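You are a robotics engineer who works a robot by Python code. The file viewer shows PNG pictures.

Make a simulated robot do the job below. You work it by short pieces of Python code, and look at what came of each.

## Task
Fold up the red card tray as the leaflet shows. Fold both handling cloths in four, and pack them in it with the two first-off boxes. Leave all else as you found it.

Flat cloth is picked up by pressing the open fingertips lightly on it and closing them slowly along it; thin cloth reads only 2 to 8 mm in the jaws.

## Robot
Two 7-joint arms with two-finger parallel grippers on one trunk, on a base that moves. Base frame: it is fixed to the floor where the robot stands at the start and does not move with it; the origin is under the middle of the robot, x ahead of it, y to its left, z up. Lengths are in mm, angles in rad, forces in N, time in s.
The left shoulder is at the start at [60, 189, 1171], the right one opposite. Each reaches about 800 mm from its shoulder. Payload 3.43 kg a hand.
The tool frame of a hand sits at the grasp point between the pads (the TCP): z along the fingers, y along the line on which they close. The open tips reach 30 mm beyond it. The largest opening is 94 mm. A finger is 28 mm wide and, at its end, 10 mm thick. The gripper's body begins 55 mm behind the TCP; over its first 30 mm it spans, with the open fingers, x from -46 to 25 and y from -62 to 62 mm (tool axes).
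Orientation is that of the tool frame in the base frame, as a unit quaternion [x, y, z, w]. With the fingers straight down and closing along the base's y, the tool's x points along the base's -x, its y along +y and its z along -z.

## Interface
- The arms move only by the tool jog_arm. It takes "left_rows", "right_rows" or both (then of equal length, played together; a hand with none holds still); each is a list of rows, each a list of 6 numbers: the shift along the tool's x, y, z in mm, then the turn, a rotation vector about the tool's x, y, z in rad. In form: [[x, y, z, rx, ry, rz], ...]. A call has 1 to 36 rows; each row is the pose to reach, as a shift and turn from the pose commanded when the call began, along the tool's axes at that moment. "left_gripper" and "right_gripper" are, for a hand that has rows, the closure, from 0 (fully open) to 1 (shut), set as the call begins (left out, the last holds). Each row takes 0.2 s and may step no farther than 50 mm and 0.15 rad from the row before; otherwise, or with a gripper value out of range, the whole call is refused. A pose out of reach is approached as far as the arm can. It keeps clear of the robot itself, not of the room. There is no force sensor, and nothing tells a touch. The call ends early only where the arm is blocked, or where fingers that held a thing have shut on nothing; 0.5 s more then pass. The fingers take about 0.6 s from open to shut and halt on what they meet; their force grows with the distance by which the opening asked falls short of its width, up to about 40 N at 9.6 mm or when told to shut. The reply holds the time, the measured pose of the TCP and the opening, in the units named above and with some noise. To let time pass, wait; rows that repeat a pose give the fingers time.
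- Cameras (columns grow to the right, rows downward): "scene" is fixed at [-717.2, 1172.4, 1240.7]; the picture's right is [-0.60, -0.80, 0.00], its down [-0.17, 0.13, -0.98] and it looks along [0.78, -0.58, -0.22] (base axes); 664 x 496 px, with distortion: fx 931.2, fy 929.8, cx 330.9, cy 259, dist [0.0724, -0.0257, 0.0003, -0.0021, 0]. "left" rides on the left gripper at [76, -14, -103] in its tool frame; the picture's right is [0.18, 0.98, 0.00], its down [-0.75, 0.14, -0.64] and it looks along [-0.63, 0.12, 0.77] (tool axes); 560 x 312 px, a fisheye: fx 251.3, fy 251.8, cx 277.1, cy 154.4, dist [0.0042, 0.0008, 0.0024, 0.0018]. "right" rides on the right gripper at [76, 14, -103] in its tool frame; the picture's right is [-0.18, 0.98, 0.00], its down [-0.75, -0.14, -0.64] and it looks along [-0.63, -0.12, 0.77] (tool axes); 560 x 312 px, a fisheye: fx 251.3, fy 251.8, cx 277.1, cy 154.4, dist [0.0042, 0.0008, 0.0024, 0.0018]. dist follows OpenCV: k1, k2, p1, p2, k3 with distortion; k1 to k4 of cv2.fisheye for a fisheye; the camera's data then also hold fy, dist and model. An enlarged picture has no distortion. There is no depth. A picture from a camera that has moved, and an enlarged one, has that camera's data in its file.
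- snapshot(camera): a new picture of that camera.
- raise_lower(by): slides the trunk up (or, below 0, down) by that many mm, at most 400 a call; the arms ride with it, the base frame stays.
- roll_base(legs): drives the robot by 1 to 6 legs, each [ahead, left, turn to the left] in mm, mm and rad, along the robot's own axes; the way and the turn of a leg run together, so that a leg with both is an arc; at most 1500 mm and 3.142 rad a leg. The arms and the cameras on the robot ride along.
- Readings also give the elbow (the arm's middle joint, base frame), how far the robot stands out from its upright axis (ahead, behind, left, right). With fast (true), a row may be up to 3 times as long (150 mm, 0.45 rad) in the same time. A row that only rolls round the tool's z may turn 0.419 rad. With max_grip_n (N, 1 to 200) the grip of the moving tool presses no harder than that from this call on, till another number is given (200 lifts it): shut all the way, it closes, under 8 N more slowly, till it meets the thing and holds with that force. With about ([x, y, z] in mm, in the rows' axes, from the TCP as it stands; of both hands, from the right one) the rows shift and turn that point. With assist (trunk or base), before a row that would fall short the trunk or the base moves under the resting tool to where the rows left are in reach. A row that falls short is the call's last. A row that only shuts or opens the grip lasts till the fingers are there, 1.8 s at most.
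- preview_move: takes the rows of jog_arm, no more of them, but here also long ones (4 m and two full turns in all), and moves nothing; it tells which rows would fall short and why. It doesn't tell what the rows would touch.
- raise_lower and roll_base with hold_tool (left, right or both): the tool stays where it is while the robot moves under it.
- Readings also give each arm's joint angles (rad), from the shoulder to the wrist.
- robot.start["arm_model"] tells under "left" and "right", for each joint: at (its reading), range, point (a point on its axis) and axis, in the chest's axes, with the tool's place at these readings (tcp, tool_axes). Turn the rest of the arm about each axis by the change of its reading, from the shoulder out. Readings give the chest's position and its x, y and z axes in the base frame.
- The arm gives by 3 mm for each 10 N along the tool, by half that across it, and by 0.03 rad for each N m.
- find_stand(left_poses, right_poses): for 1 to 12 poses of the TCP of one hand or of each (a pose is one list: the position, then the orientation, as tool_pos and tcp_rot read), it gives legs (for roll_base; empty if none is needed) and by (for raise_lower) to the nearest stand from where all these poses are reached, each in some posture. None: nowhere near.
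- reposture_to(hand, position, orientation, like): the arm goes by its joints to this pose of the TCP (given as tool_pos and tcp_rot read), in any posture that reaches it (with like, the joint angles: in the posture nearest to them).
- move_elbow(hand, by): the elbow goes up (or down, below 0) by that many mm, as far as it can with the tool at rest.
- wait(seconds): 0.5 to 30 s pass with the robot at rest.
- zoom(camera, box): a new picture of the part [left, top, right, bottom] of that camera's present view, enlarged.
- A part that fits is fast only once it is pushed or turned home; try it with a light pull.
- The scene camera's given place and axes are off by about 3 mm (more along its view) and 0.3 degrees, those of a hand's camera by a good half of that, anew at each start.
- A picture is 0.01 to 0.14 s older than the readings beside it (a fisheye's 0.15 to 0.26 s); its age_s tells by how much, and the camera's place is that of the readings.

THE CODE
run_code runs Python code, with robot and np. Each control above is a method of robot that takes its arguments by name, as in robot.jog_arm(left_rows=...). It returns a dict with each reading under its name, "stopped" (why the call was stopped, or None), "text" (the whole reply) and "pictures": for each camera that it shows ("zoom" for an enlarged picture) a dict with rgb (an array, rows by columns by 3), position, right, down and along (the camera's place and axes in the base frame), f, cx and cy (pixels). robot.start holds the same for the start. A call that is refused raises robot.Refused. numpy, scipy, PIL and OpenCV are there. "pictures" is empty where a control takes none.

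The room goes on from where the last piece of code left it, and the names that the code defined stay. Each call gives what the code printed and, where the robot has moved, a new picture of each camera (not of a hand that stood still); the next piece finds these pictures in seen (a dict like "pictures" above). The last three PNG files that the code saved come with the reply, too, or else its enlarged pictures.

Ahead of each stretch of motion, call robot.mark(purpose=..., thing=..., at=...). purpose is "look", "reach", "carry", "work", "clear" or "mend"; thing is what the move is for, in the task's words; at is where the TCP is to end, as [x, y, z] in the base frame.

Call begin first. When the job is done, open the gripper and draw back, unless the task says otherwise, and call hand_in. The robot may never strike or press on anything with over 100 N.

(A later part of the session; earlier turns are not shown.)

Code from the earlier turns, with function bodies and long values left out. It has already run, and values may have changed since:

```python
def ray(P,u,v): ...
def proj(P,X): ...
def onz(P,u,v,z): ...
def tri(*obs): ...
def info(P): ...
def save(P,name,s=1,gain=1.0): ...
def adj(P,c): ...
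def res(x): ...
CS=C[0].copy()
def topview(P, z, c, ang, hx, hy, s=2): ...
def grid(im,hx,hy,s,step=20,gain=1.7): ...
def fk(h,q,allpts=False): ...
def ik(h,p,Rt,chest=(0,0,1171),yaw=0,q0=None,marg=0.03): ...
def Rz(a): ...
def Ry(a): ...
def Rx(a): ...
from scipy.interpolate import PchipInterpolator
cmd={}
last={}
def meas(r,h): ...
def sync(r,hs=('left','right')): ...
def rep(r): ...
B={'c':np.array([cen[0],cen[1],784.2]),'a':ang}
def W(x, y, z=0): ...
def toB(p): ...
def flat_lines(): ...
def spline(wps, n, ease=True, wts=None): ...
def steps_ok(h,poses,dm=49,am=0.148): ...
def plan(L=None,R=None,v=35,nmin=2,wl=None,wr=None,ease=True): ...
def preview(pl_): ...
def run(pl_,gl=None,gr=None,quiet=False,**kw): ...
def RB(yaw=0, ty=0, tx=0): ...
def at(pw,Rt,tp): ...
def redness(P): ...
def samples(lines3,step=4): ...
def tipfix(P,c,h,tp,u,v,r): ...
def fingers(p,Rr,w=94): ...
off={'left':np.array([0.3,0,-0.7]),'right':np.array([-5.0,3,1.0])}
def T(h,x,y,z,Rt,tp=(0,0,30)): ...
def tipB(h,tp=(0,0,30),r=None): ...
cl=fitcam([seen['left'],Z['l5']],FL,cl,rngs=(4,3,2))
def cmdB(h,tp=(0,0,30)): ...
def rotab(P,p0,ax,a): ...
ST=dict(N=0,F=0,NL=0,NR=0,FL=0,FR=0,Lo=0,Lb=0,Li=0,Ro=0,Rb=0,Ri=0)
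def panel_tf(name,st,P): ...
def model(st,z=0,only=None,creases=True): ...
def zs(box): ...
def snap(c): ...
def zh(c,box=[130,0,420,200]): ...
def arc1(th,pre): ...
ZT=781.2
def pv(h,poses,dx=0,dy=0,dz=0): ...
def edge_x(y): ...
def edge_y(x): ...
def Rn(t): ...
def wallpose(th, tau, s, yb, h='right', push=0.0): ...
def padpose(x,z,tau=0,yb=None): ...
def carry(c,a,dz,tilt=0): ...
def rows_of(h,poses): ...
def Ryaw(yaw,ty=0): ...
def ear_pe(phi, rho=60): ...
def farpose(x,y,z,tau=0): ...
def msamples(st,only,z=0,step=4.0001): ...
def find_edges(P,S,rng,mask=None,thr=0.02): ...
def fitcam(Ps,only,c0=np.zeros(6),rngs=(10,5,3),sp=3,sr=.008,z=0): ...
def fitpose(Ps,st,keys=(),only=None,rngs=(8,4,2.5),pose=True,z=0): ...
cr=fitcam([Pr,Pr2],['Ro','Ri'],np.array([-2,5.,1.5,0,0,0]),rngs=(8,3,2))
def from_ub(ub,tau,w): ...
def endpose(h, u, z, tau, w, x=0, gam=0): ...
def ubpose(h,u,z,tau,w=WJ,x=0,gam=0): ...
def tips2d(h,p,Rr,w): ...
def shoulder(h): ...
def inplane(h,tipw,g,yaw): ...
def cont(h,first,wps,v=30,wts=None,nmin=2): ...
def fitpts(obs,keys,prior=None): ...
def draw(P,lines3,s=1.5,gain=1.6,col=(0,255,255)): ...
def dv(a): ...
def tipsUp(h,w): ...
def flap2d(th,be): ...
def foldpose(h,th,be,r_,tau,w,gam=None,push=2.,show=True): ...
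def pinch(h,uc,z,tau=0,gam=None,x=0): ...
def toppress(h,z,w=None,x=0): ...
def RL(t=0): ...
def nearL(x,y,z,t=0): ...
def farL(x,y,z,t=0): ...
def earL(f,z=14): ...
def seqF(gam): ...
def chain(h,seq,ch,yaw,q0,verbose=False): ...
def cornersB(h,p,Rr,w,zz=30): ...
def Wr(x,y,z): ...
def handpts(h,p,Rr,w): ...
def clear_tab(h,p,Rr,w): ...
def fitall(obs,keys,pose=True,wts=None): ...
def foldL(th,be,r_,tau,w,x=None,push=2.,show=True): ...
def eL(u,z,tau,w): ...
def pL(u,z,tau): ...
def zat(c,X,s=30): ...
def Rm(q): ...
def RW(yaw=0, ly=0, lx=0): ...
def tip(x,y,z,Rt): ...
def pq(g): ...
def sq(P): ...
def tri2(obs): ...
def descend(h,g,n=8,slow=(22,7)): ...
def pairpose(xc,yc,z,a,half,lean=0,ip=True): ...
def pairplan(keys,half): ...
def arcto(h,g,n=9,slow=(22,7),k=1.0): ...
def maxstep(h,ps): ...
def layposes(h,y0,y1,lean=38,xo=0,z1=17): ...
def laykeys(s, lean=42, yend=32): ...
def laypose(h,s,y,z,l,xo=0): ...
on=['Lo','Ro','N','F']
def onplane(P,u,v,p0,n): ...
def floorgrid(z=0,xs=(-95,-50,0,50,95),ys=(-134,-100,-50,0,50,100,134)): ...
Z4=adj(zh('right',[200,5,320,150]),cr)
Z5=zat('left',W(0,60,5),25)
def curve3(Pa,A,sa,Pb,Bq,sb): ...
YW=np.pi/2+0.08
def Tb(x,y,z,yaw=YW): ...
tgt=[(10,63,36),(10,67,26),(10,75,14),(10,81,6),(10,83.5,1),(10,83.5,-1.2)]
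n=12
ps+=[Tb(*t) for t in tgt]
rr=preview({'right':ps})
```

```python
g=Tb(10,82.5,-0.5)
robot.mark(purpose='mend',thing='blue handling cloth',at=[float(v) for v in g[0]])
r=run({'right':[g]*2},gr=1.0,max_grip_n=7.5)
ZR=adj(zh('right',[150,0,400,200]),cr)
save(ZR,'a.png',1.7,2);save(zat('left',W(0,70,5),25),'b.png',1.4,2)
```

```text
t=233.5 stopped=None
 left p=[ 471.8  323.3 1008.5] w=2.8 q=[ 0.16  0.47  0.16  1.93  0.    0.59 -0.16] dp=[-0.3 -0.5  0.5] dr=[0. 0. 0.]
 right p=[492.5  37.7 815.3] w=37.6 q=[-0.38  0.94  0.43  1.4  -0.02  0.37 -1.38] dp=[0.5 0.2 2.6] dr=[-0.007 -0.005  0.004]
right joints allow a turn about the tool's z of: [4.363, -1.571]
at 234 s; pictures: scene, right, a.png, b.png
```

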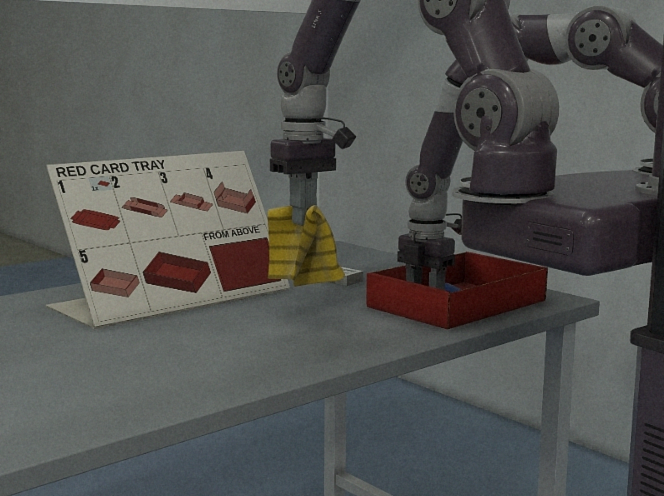

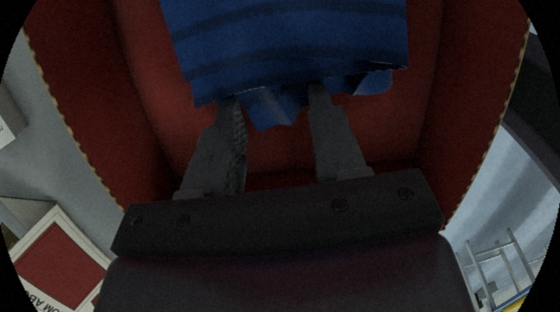

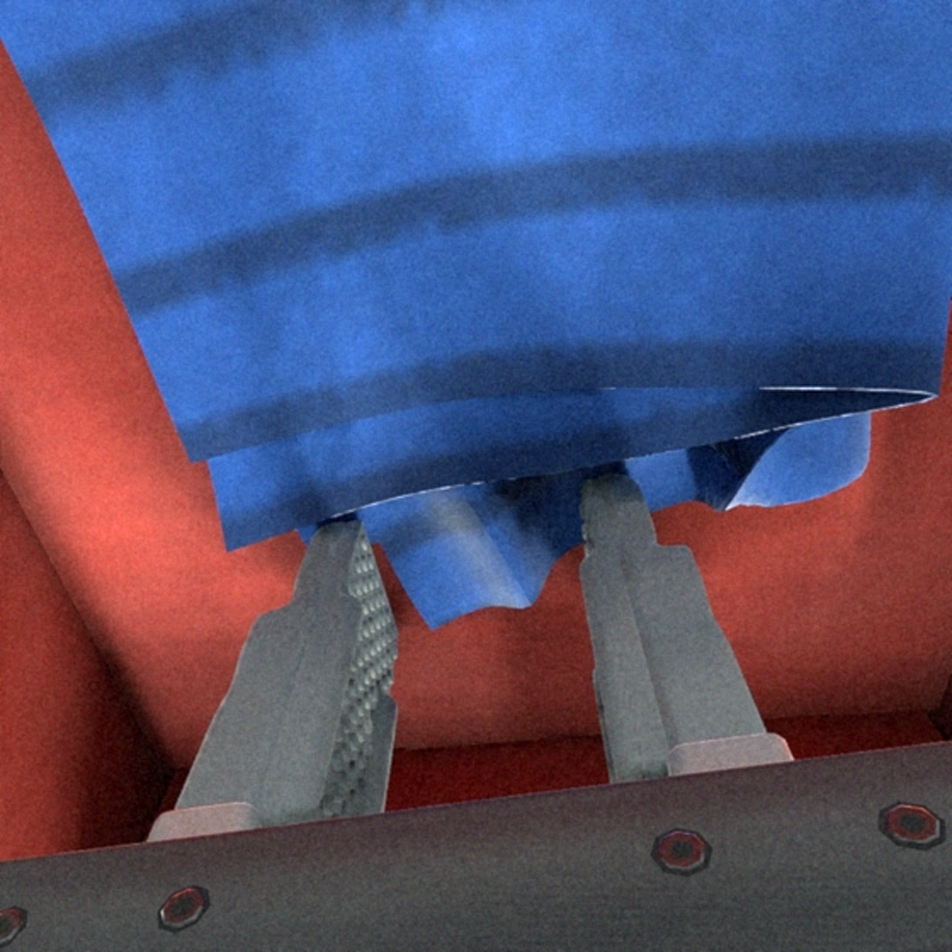

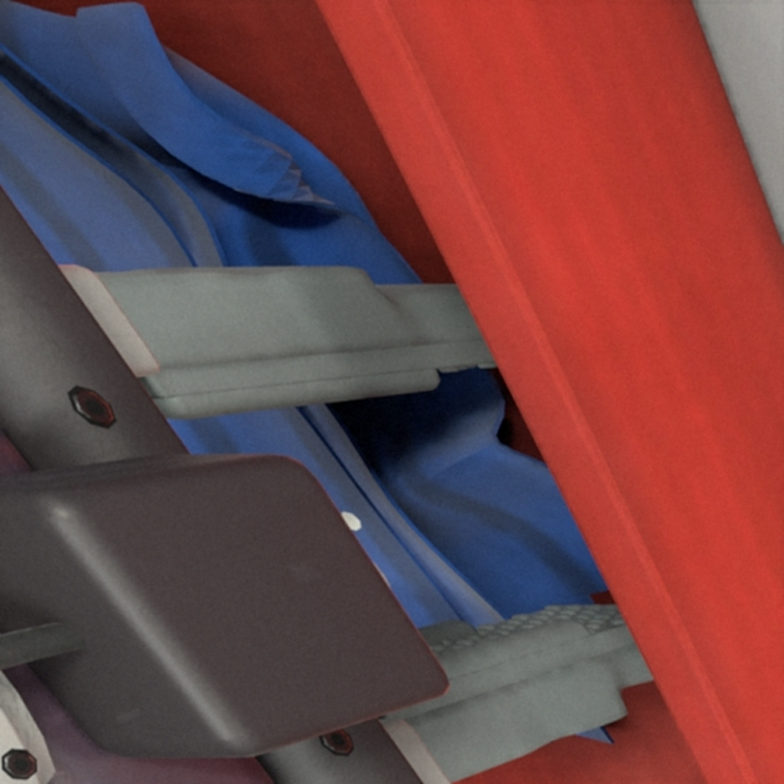

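```python
r=robot.wait(seconds=2.2);rep(r)
ZR=adj(zh('right',[150,0,400,200]),cr)
save(ZR,'a.png',1.7,2);save(zat('left',W(0,70,5),25),'b.png',1.4,2)
```

```text
t=235.7 stopped=None
 left p=[ 471.6  323.3 1008.7] w=2.8 q=[ 0.16  0.47  0.16  1.93  0.    0.59 -0.16] dp=[-0.5 -0.5  0.7] dr=[0. 0. 0.]
 right p=[492.3  37.6 815.4] w=6.4 q=[-0.37  0.94  0.43  1.4  -0.01  0.37 -1.39] dp=[0.3 0.1 2.7] dr=[-0.003 -0.     0.001]
at 236 s; pictures: scene, right, a.png, b.png
```

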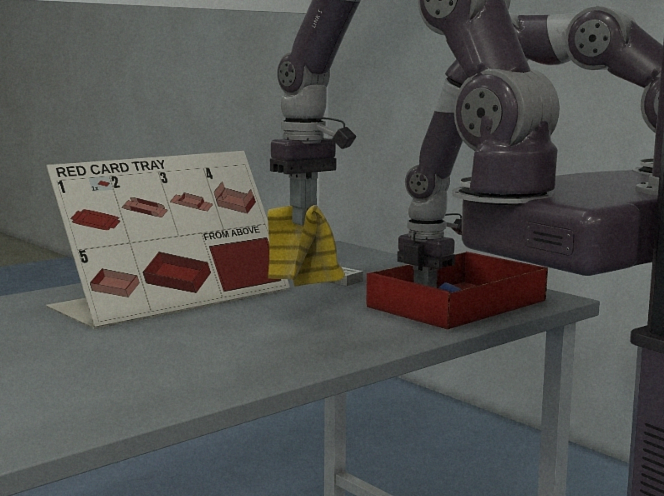

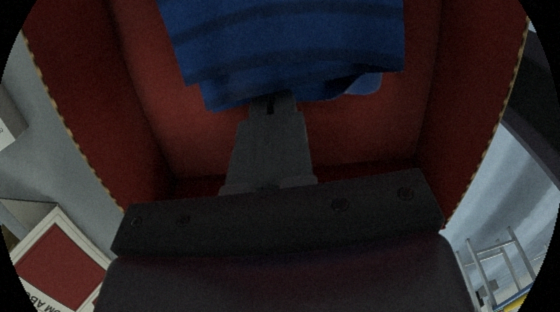

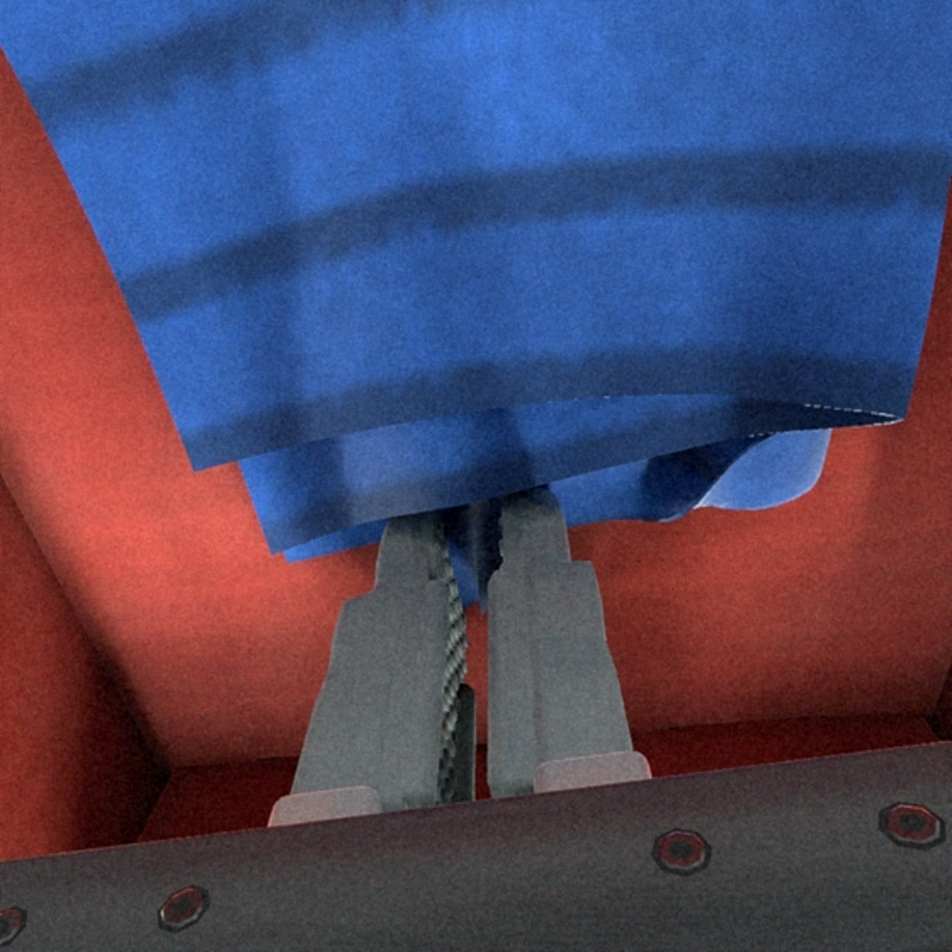

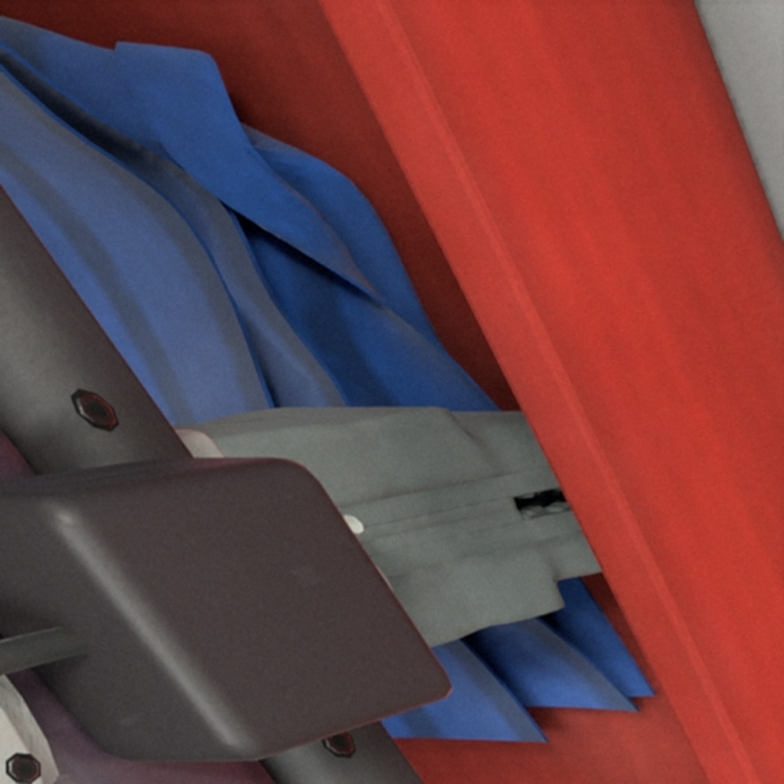

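```python
ps=[Tb(10,83,5),Tb(14,83.5,7),Tb(19,84,7),Tb(21,84,6)]
robot.mark(purpose='mend',thing='blue handling cloth',at=[float(v) for v in ps[-1][0]])
r=run({'right':ps})
ZR0=adj(zh('right',[150,0,400,200]),cr)
ps=[Tb(24,85,7),Tb(30,86,8),Tb(32,87,14),Tb(30,88,30),Tb(26,88,48)]
r=run({'right':ps},gr=1-50/94,max_grip_n=20)
ZR=adj(zh('right',[150,0,400,200]),cr)
save(ZR0,'a.png',1.2,2);save(ZR,'b.png',1.7,2);save(zat('left',W(0,70,5),25),'c.png',1.4,2)
```

```text
t=237.3 stopped=None
 left p=[ 471.9  323.7 1008.3] w=2.8 q=[ 0.17  0.47  0.16  1.93  0.    0.58 -0.16] dp=[-0.2 -0.1  0.3] dr=[0. 0. 0.]
 right p=[503.3  39.4 819.2] w=2.0 q=[-0.37  0.96  0.41  1.36 -0.01  0.41 -1.39] dp=[ 0.4 -0.7  0. ] dr=[-0.003 -0.     0.002]
right joints allow a turn about the tool's z of: [4.363, -1.571]
t=238.7 stopped=None
 left p=[ 471.9  323.6 1008.3] w=2.8 q=[ 0.17  0.47  0.16  1.93  0.    0.58 -0.16] dp=[-0.2 -0.2  0.3] dr=[0. 0. 0.]
 right p=[507.4  44.1 861.1] w=50.4 q=[-0.38  0.86  0.39  1.41 -0.    0.48 -1.39] dp=[-0.  -0.5 -0.1] dr=[-0.001 -0.004  0.001]
right joints allow a turn about the tool's z of: [4.363, -1.571]
at 239 s; pictures: scene, right, a.png, b.png, c.png
```

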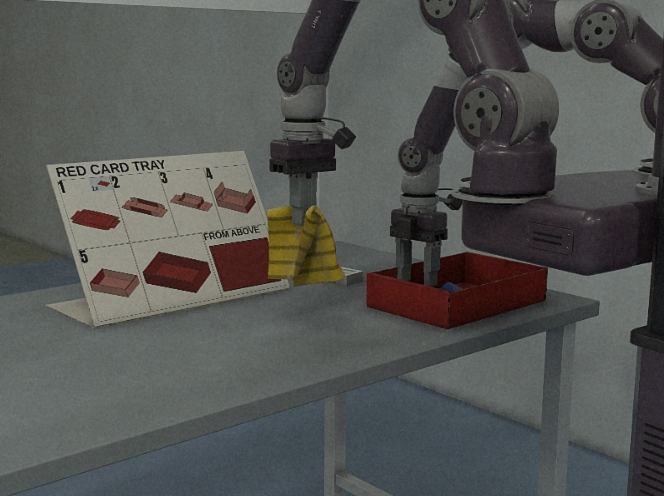

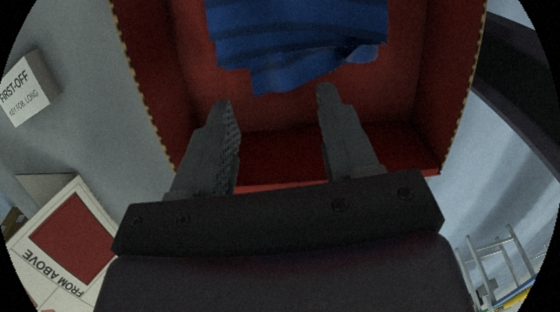

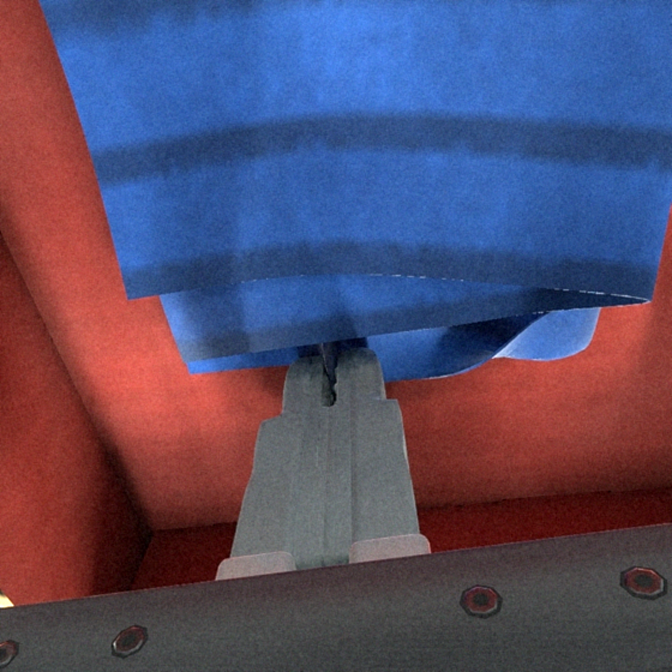

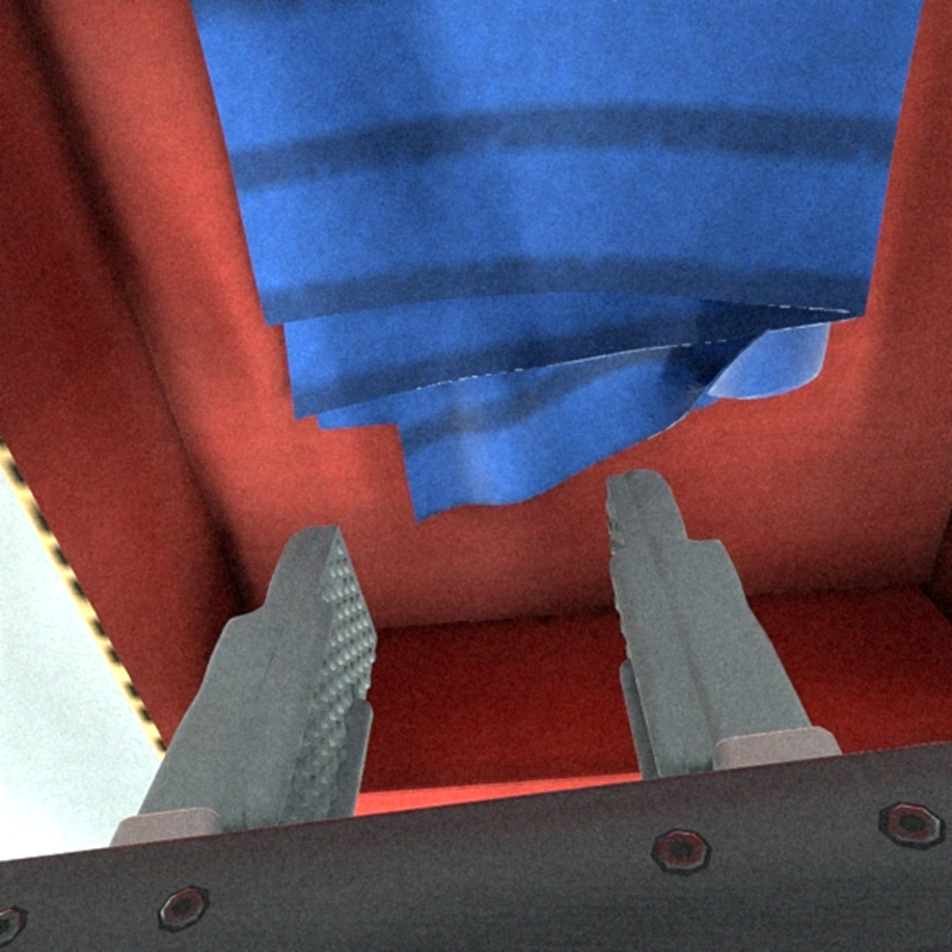

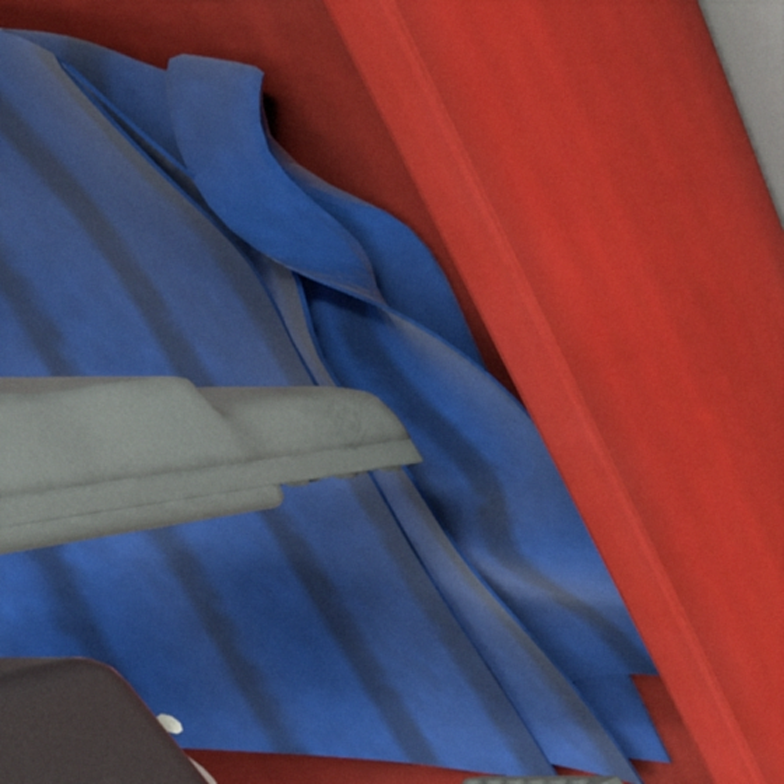

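```python
k=1/1.7
for n,(u,v),z in[('L1',(270,325),6),('L2',(297,418),5),('L4',(320,428),1),('L3',(418,520),2),('near top',(863,315),10),('bubble',(820,375),10)]:
    print(n,toB(onz(ZR,u*k,v*k,784.2+z)).round())
ZW=adj(zh('right',[60,0,500,220]),cr)
save(topview(ZW,784.2+4,W(0,20),B['a'],100,120,4),'a.png',1,2);save(ZW,'b.png',1.7,2)
Z6=zat('right',W(-55,72,10),22);save(Z6,'c.png',1.4,2.2)
```

```text
L1 [66. 54.  6.]
L2 [66. 74.  5.]
L4 [62. 79.  1.]
L3 [ 43. 105.   2.]
near top [-60.  64.  10.]
bubble [-53.  76.  10.]
at 239 s; pictures: a.png, b.png, c.png
```

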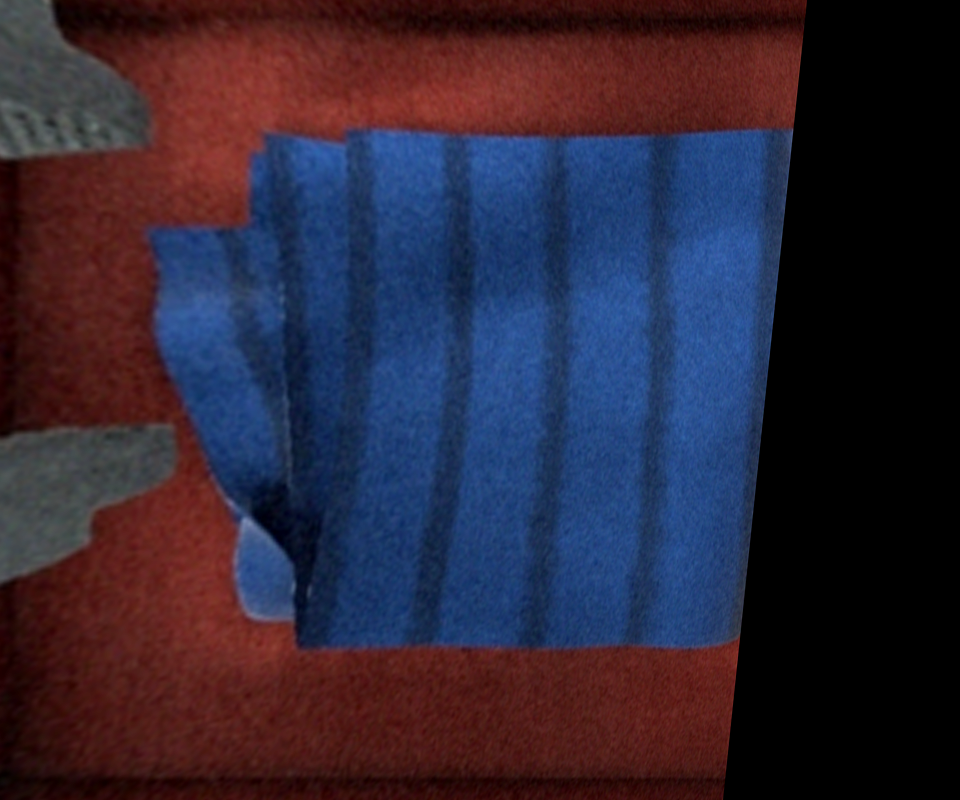

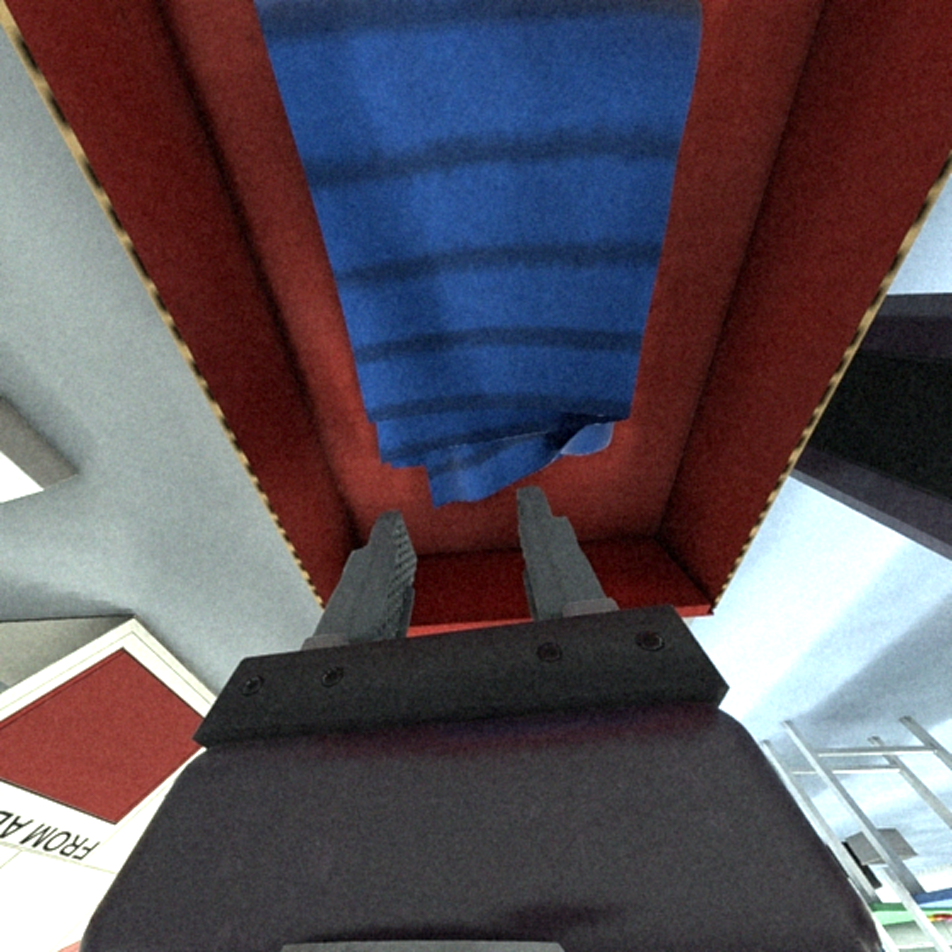

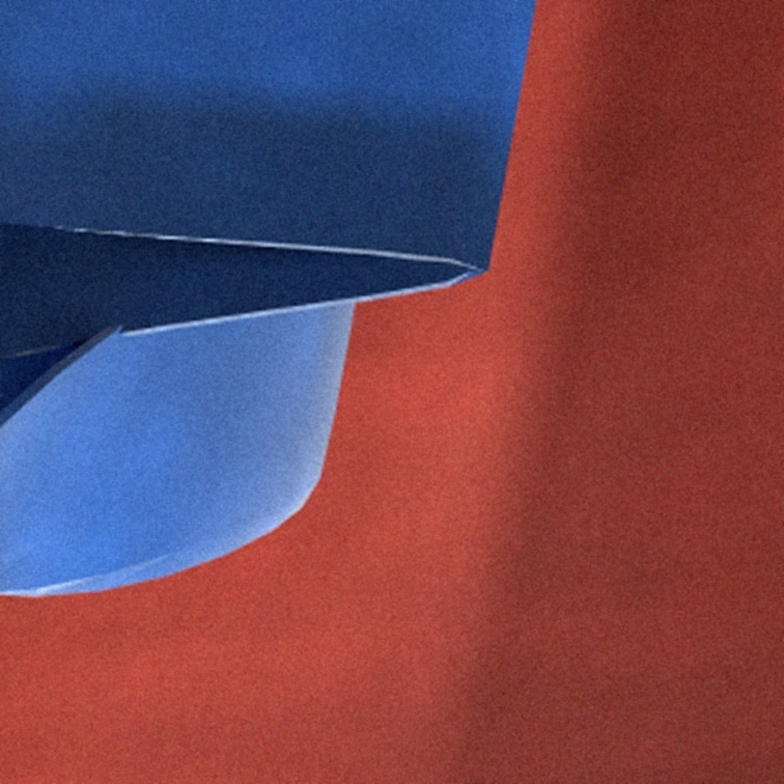

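```python
g=Tb(14,88,-0.8)
ps=[Tb(22,88,34),Tb(17,88,18),Tb(14.5,88,7),Tb(14,88,1.5),g]
robot.mark(purpose='mend',thing='blue handling cloth',at=[float(v) for v in g[0]])
r=run({'right':ps},gr=1-46/94)
r=run({'right':[g]},gr=1.0,max_grip_n=7.5,quiet=True);print(r['right_gripper_width'])
if r['right_gripper_width']>5: r=robot.wait(seconds=float(max(0.5,(r['right_gripper_width']-2)/14.5)));rep(r)
ZR=adj(zh('right',[150,0,400,200]),cr)
save(ZR,'a.png',1.5,2)
```

```text
t=240.0 stopped=None
 left p=[ 471.5  323.8 1008.3] w=2.8 q=[ 0.17  0.47  0.16  1.93  0.    0.58 -0.16] dp=[-0.6  0.   0.3] dr=[0. 0. 0.]
 right p=[495.3  43.  815.3] w=46.4 q=[-0.38  0.95  0.43  1.37 -0.01  0.38 -1.38] dp=[-0.2 -0.4  2.9] dr=[-0.004 -0.002  0.001]
right joints allow a turn about the tool's z of: [4.363, -1.571]
2.0
at 243 s; pictures: scene, right, a.png
```

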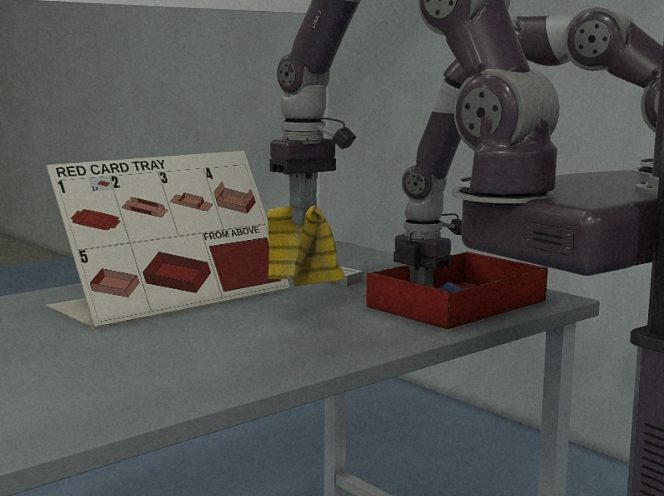

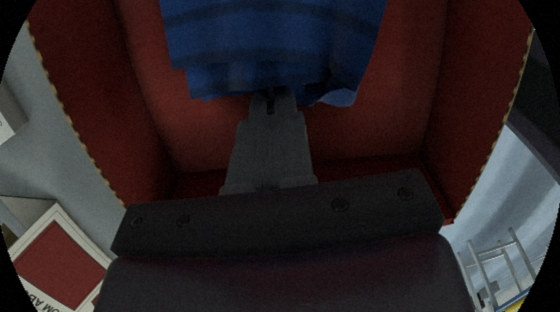

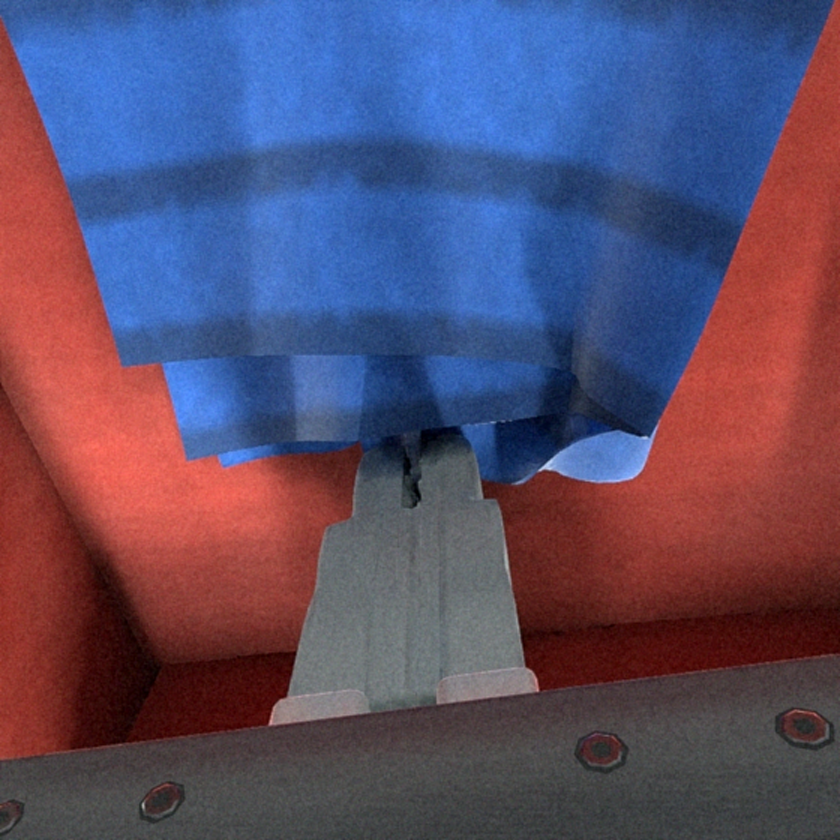

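```python
t0=cmd['right'][0]+cmd['right'][1]@np.array([0,0,30.]);yw=B['a']+YW
zs_=[6,22,48,80,114,150,186,222,256,288,316,338,352,358]
ps=[inplane('right',t0+[min(z,200)*0.05,-min(z,200)*0.12,z],np.interp(z,[0,60,358],[0,0,48]),yw) for z in zs_]
print(steps_ok('right',ps),maxstep('right',ps));rr=preview({'right':ps})
if steps_ok('right',ps) and 'every row' in rr['text']:
    robot.mark(purpose='mend',thing='blue handling cloth',at=[float(v) for v in ps[-1][0]])
    r=run({'right':ps},gr=1.0,max_grip_n=20)
    save(zs([340,90,560,330]),'a.png',1.6,2);save(zh('left',[0,0,130,300]),'b.png',1.6,1.8);save(zh('right',[430,0,560,300]),'c.png',1.6,1.8)
```

```text
True [35.785  0.101]
preview: every row is in reach
t=246.7 stopped=None
 left p=[ 472.1  323.3 1008.3] w=2.8 q=[ 0.17  0.46  0.2   1.9   0.    0.58 -0.16] dp=[ 0.  -0.5  0.3] dr=[0. 0. 0.]
 right p=[ 483.7   11.5 1161. ] w=2.4 q=[-0.32 -0.14  0.36  2.19 -0.01 -0.12 -1.44] dp=[-0.5 -1.3  0.5] dr=[-0.    -0.003  0.002]
right joints allow a turn about the tool's z of: [4.887, -1.571]
at 248 s; pictures: scene, right, a.png, b.png, c.png
```

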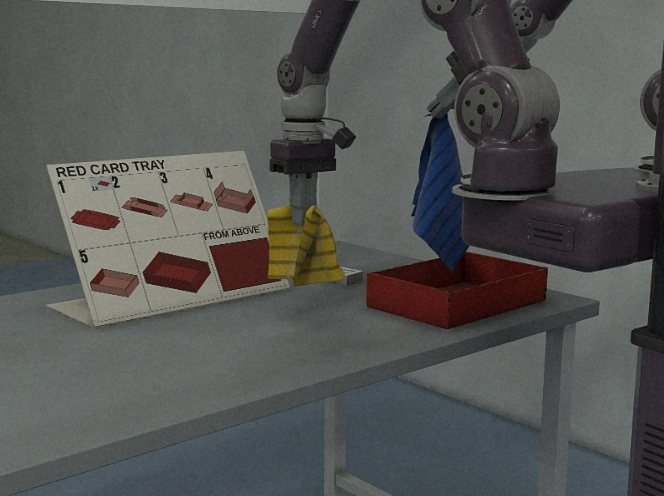

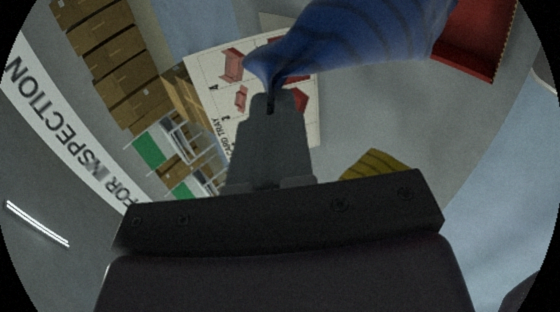

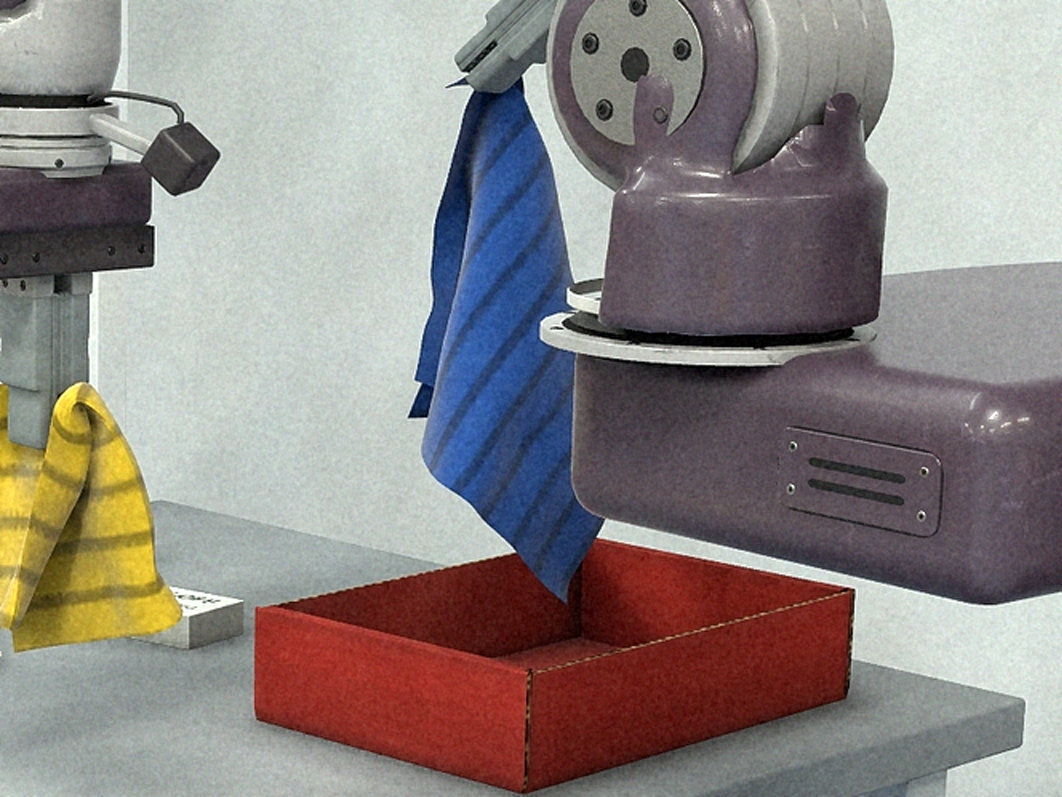

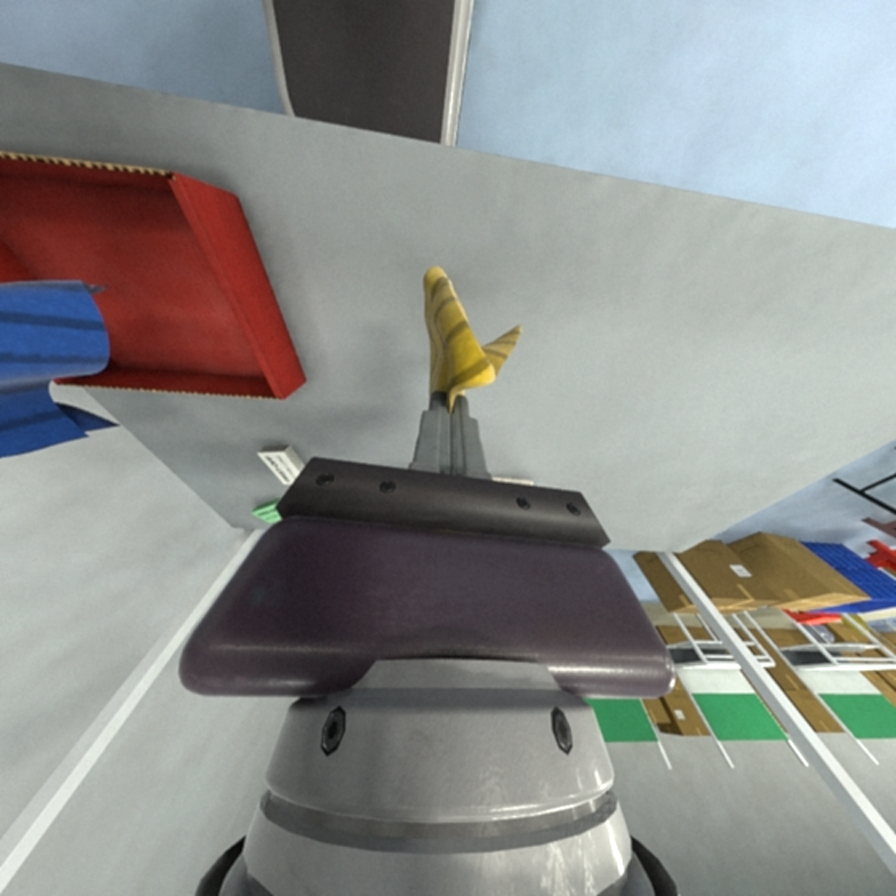

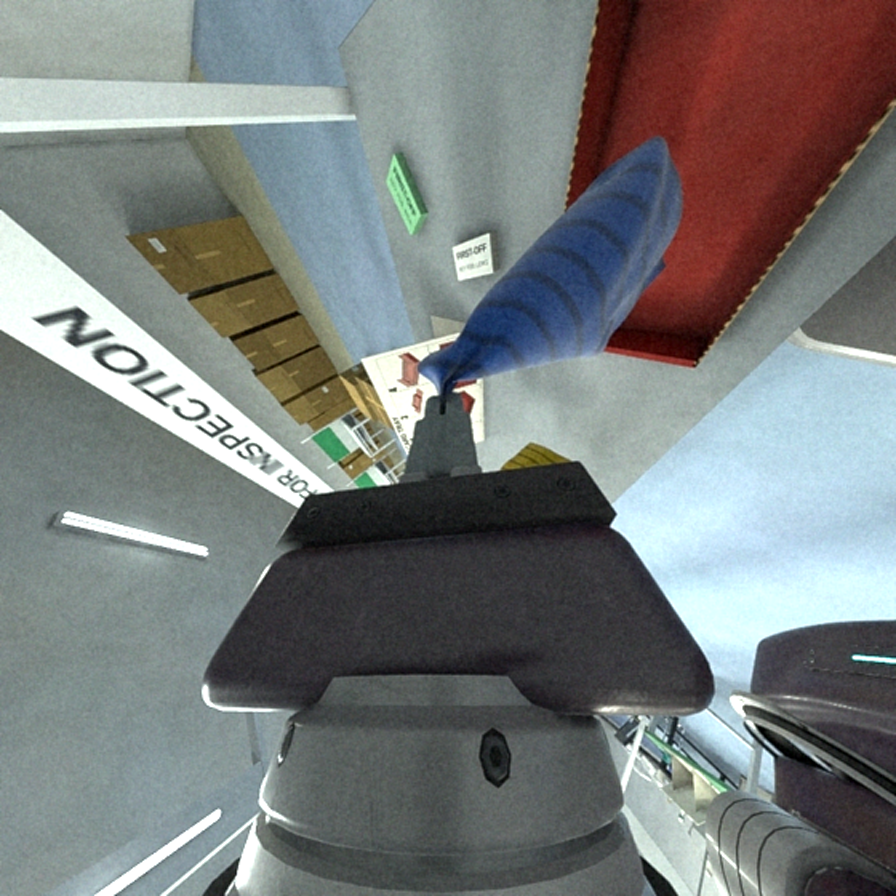

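```python
t0=cmd['right'][0]+cmd['right'][1]@np.array([0,0,30.]);ch=np.array(last['r']['chest position'])
n=14;t1=np.array([ch[0]+450,ch[1]-290,ZT+396])
pa=PchipInterpolator([0,3,n],np.array([t0,[t0[0],t0[1]-25,ZT+392],t1]))
sm=lambda t:0.4*t+0.6*(3*t*t-2*t**3)
psR=[inplane('right',pa(n*sm(i/n)),np.interp(i,[0,n],[48,42]),yw-1.55*i/n) for i in range(1,n+1)]
pl0,Rl0=cmd['left'];pl1=np.array([ch[0]+445,ch[1]+150,pl0[2]+4])
fl=[sm(np.clip((i-5)/(n-5),0,1)) for i in range(1,n+1)]
psL=[(pl0+f*(pl1-pl0),RW(0.09*f)) for f in fl]
pl_={'left':psL,'right':psR};ok=all(steps_ok(h,pl_[h]) for h in pl_);print(ok,maxstep('right',psR));rr=preview(pl_)
if ok and 'every row' in rr['text']:
    robot.mark(purpose='mend',thing='blue handling cloth',at=[float(v) for v in psR[-1][0]])
    r=run(pl_)
    robot.mark(purpose='carry',thing='yellow handling cloth',at=[505.,-60.,1012.])
    r=robot.roll_base(legs=[[20,-290,0]]);rep(r);print(r['chest position']);sync(r)
    Pc=zs([330,120,640,350]);Pl=adj(snap('left'),cl)
    save(draw(Pc,model(ST,z=-3,only=on)),'a.png');save(draw(Pl,model(ST,z=-3,only=on),2),'b.png')
```

```text
True [23.446  0.109]
preview: every row is in reach
t=253.6 stopped=None
 left p=[ 485.6  230.2 1012.4] w=2.8 q=[-0.08  0.44  0.28  1.8   0.    0.62  0.18] dp=[ 0.5 -0.8  0.4] dr=[-0.002  0.004  0.   ]
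 right p=[ 470.  -204.5 1199.4] w=2.4 q=[ 0.23 -0.11  0.1   2.26 -0.    0.16 -0.45] dp=[-0.6 -0.4 -0.1] dr=[-0.005  0.     0.004]
left joints allow a turn about the tool's z of: [3.142, -2.793] right joints allow a turn about the tool's z of: [3.491, -2.618]
t=256.1 stopped=None
 left p=[ 500.1  -59.5 1012.6] w=2.8 q=[-0.08  0.44  0.28  1.8  -0.    0.62  0.2 ] dp=[  15.  -290.5    0.6] dr=[ 0.004 -0.002  0.   ]
 right p=[ 485.2 -494.8 1198.7] w=2.4 q=[ 0.24 -0.11  0.1   2.26  0.04  0.16 -0.49] dp=[  14.6 -290.7   -0.8] dr=[0.002 0.002 0.002]
[55.3, -208.8, 1177.7]
at 256 s; pictures: scene, right, left, a.png, b.png
```

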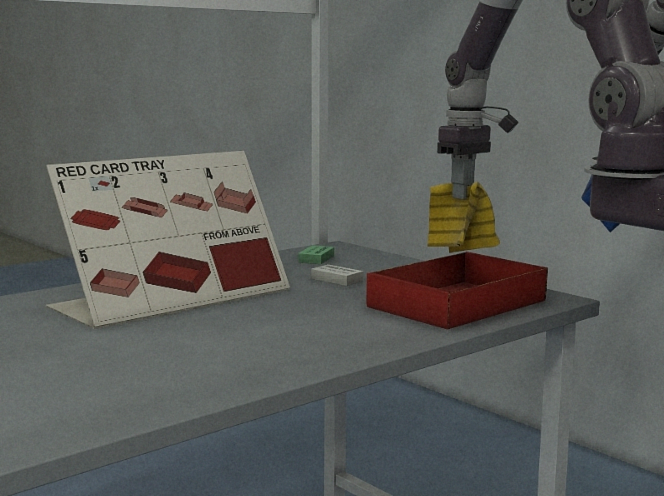

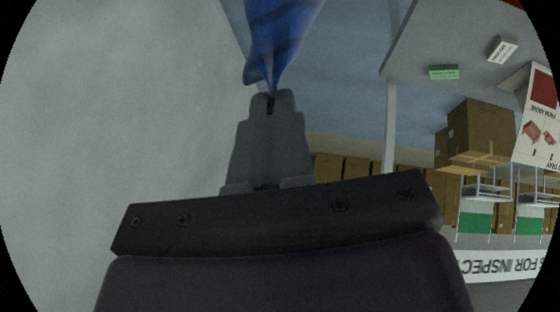

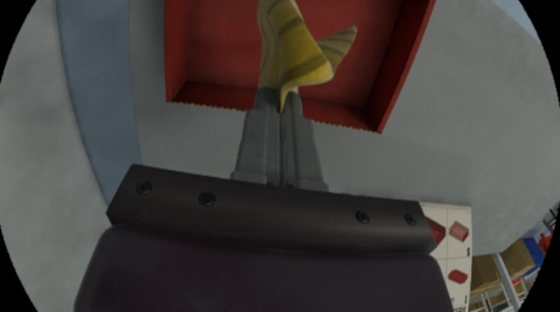

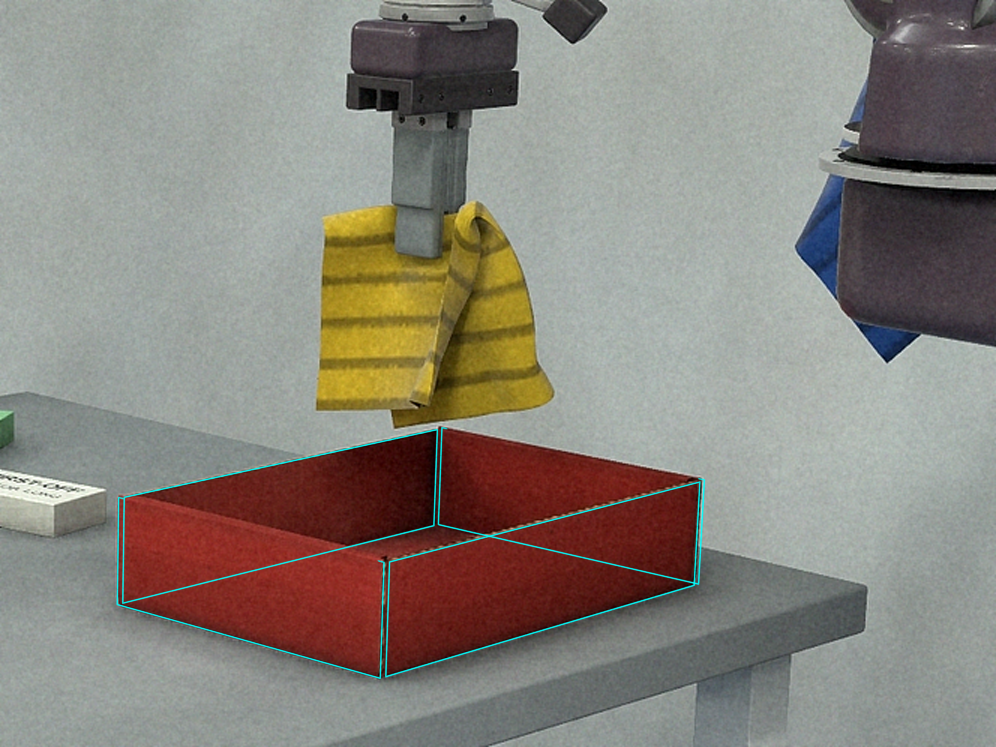

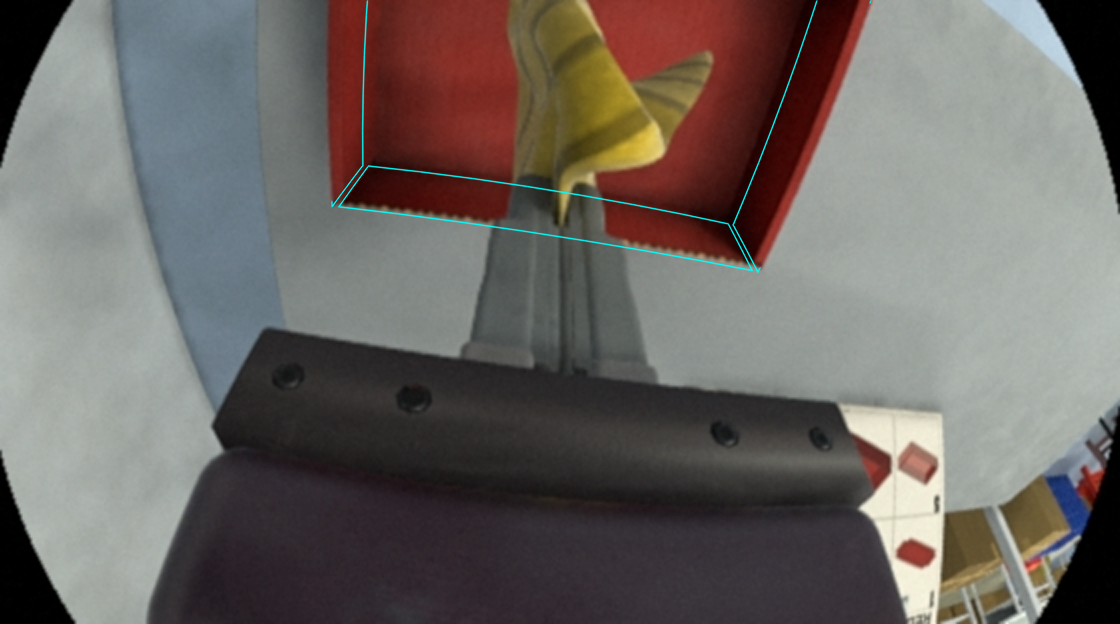

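```python
Ps=adj(snap('scene'),CS);save(Ps,'a.png',1.5)
uv=proj(Ps,W(0,0,120))[0];print(uv)
Z=zs([int(uv[0]-80),int(uv[1]-90),int(uv[0]+80),int(uv[1]+70)]);save(Z,'b.png')
Pl=snap('left');save(Pl,'c.png',2)
print(B,off,cmd)
print(tipB('left'))
```

```text
[459.618 239.978]
{'c': array([489.024, -44.65 , 784.2  ]), 'a': np.float64(0.09735377487388519)} {'left': array([ 0.3,  0. , -2.5]), 'right': array([-1.,  1.,  1.])} {'left': (array([ 500.1,  -59.5, 1012.6]), array([[-0.996, -0.09 ,  0.002],
       [-0.09 ,  0.996,  0.004],
       [-0.002,  0.004, -1.   ]])), 'right': (array([ 485.2, -494.8, 1198.7]), array([[-0.757, -0.092,  0.647],
       [-0.254,  0.953, -0.162],
       [-0.602, -0.288, -0.745]]))}
[  9.947 -15.74  195.9  ]
at 260 s; pictures: a.png, b.png, c.png
```

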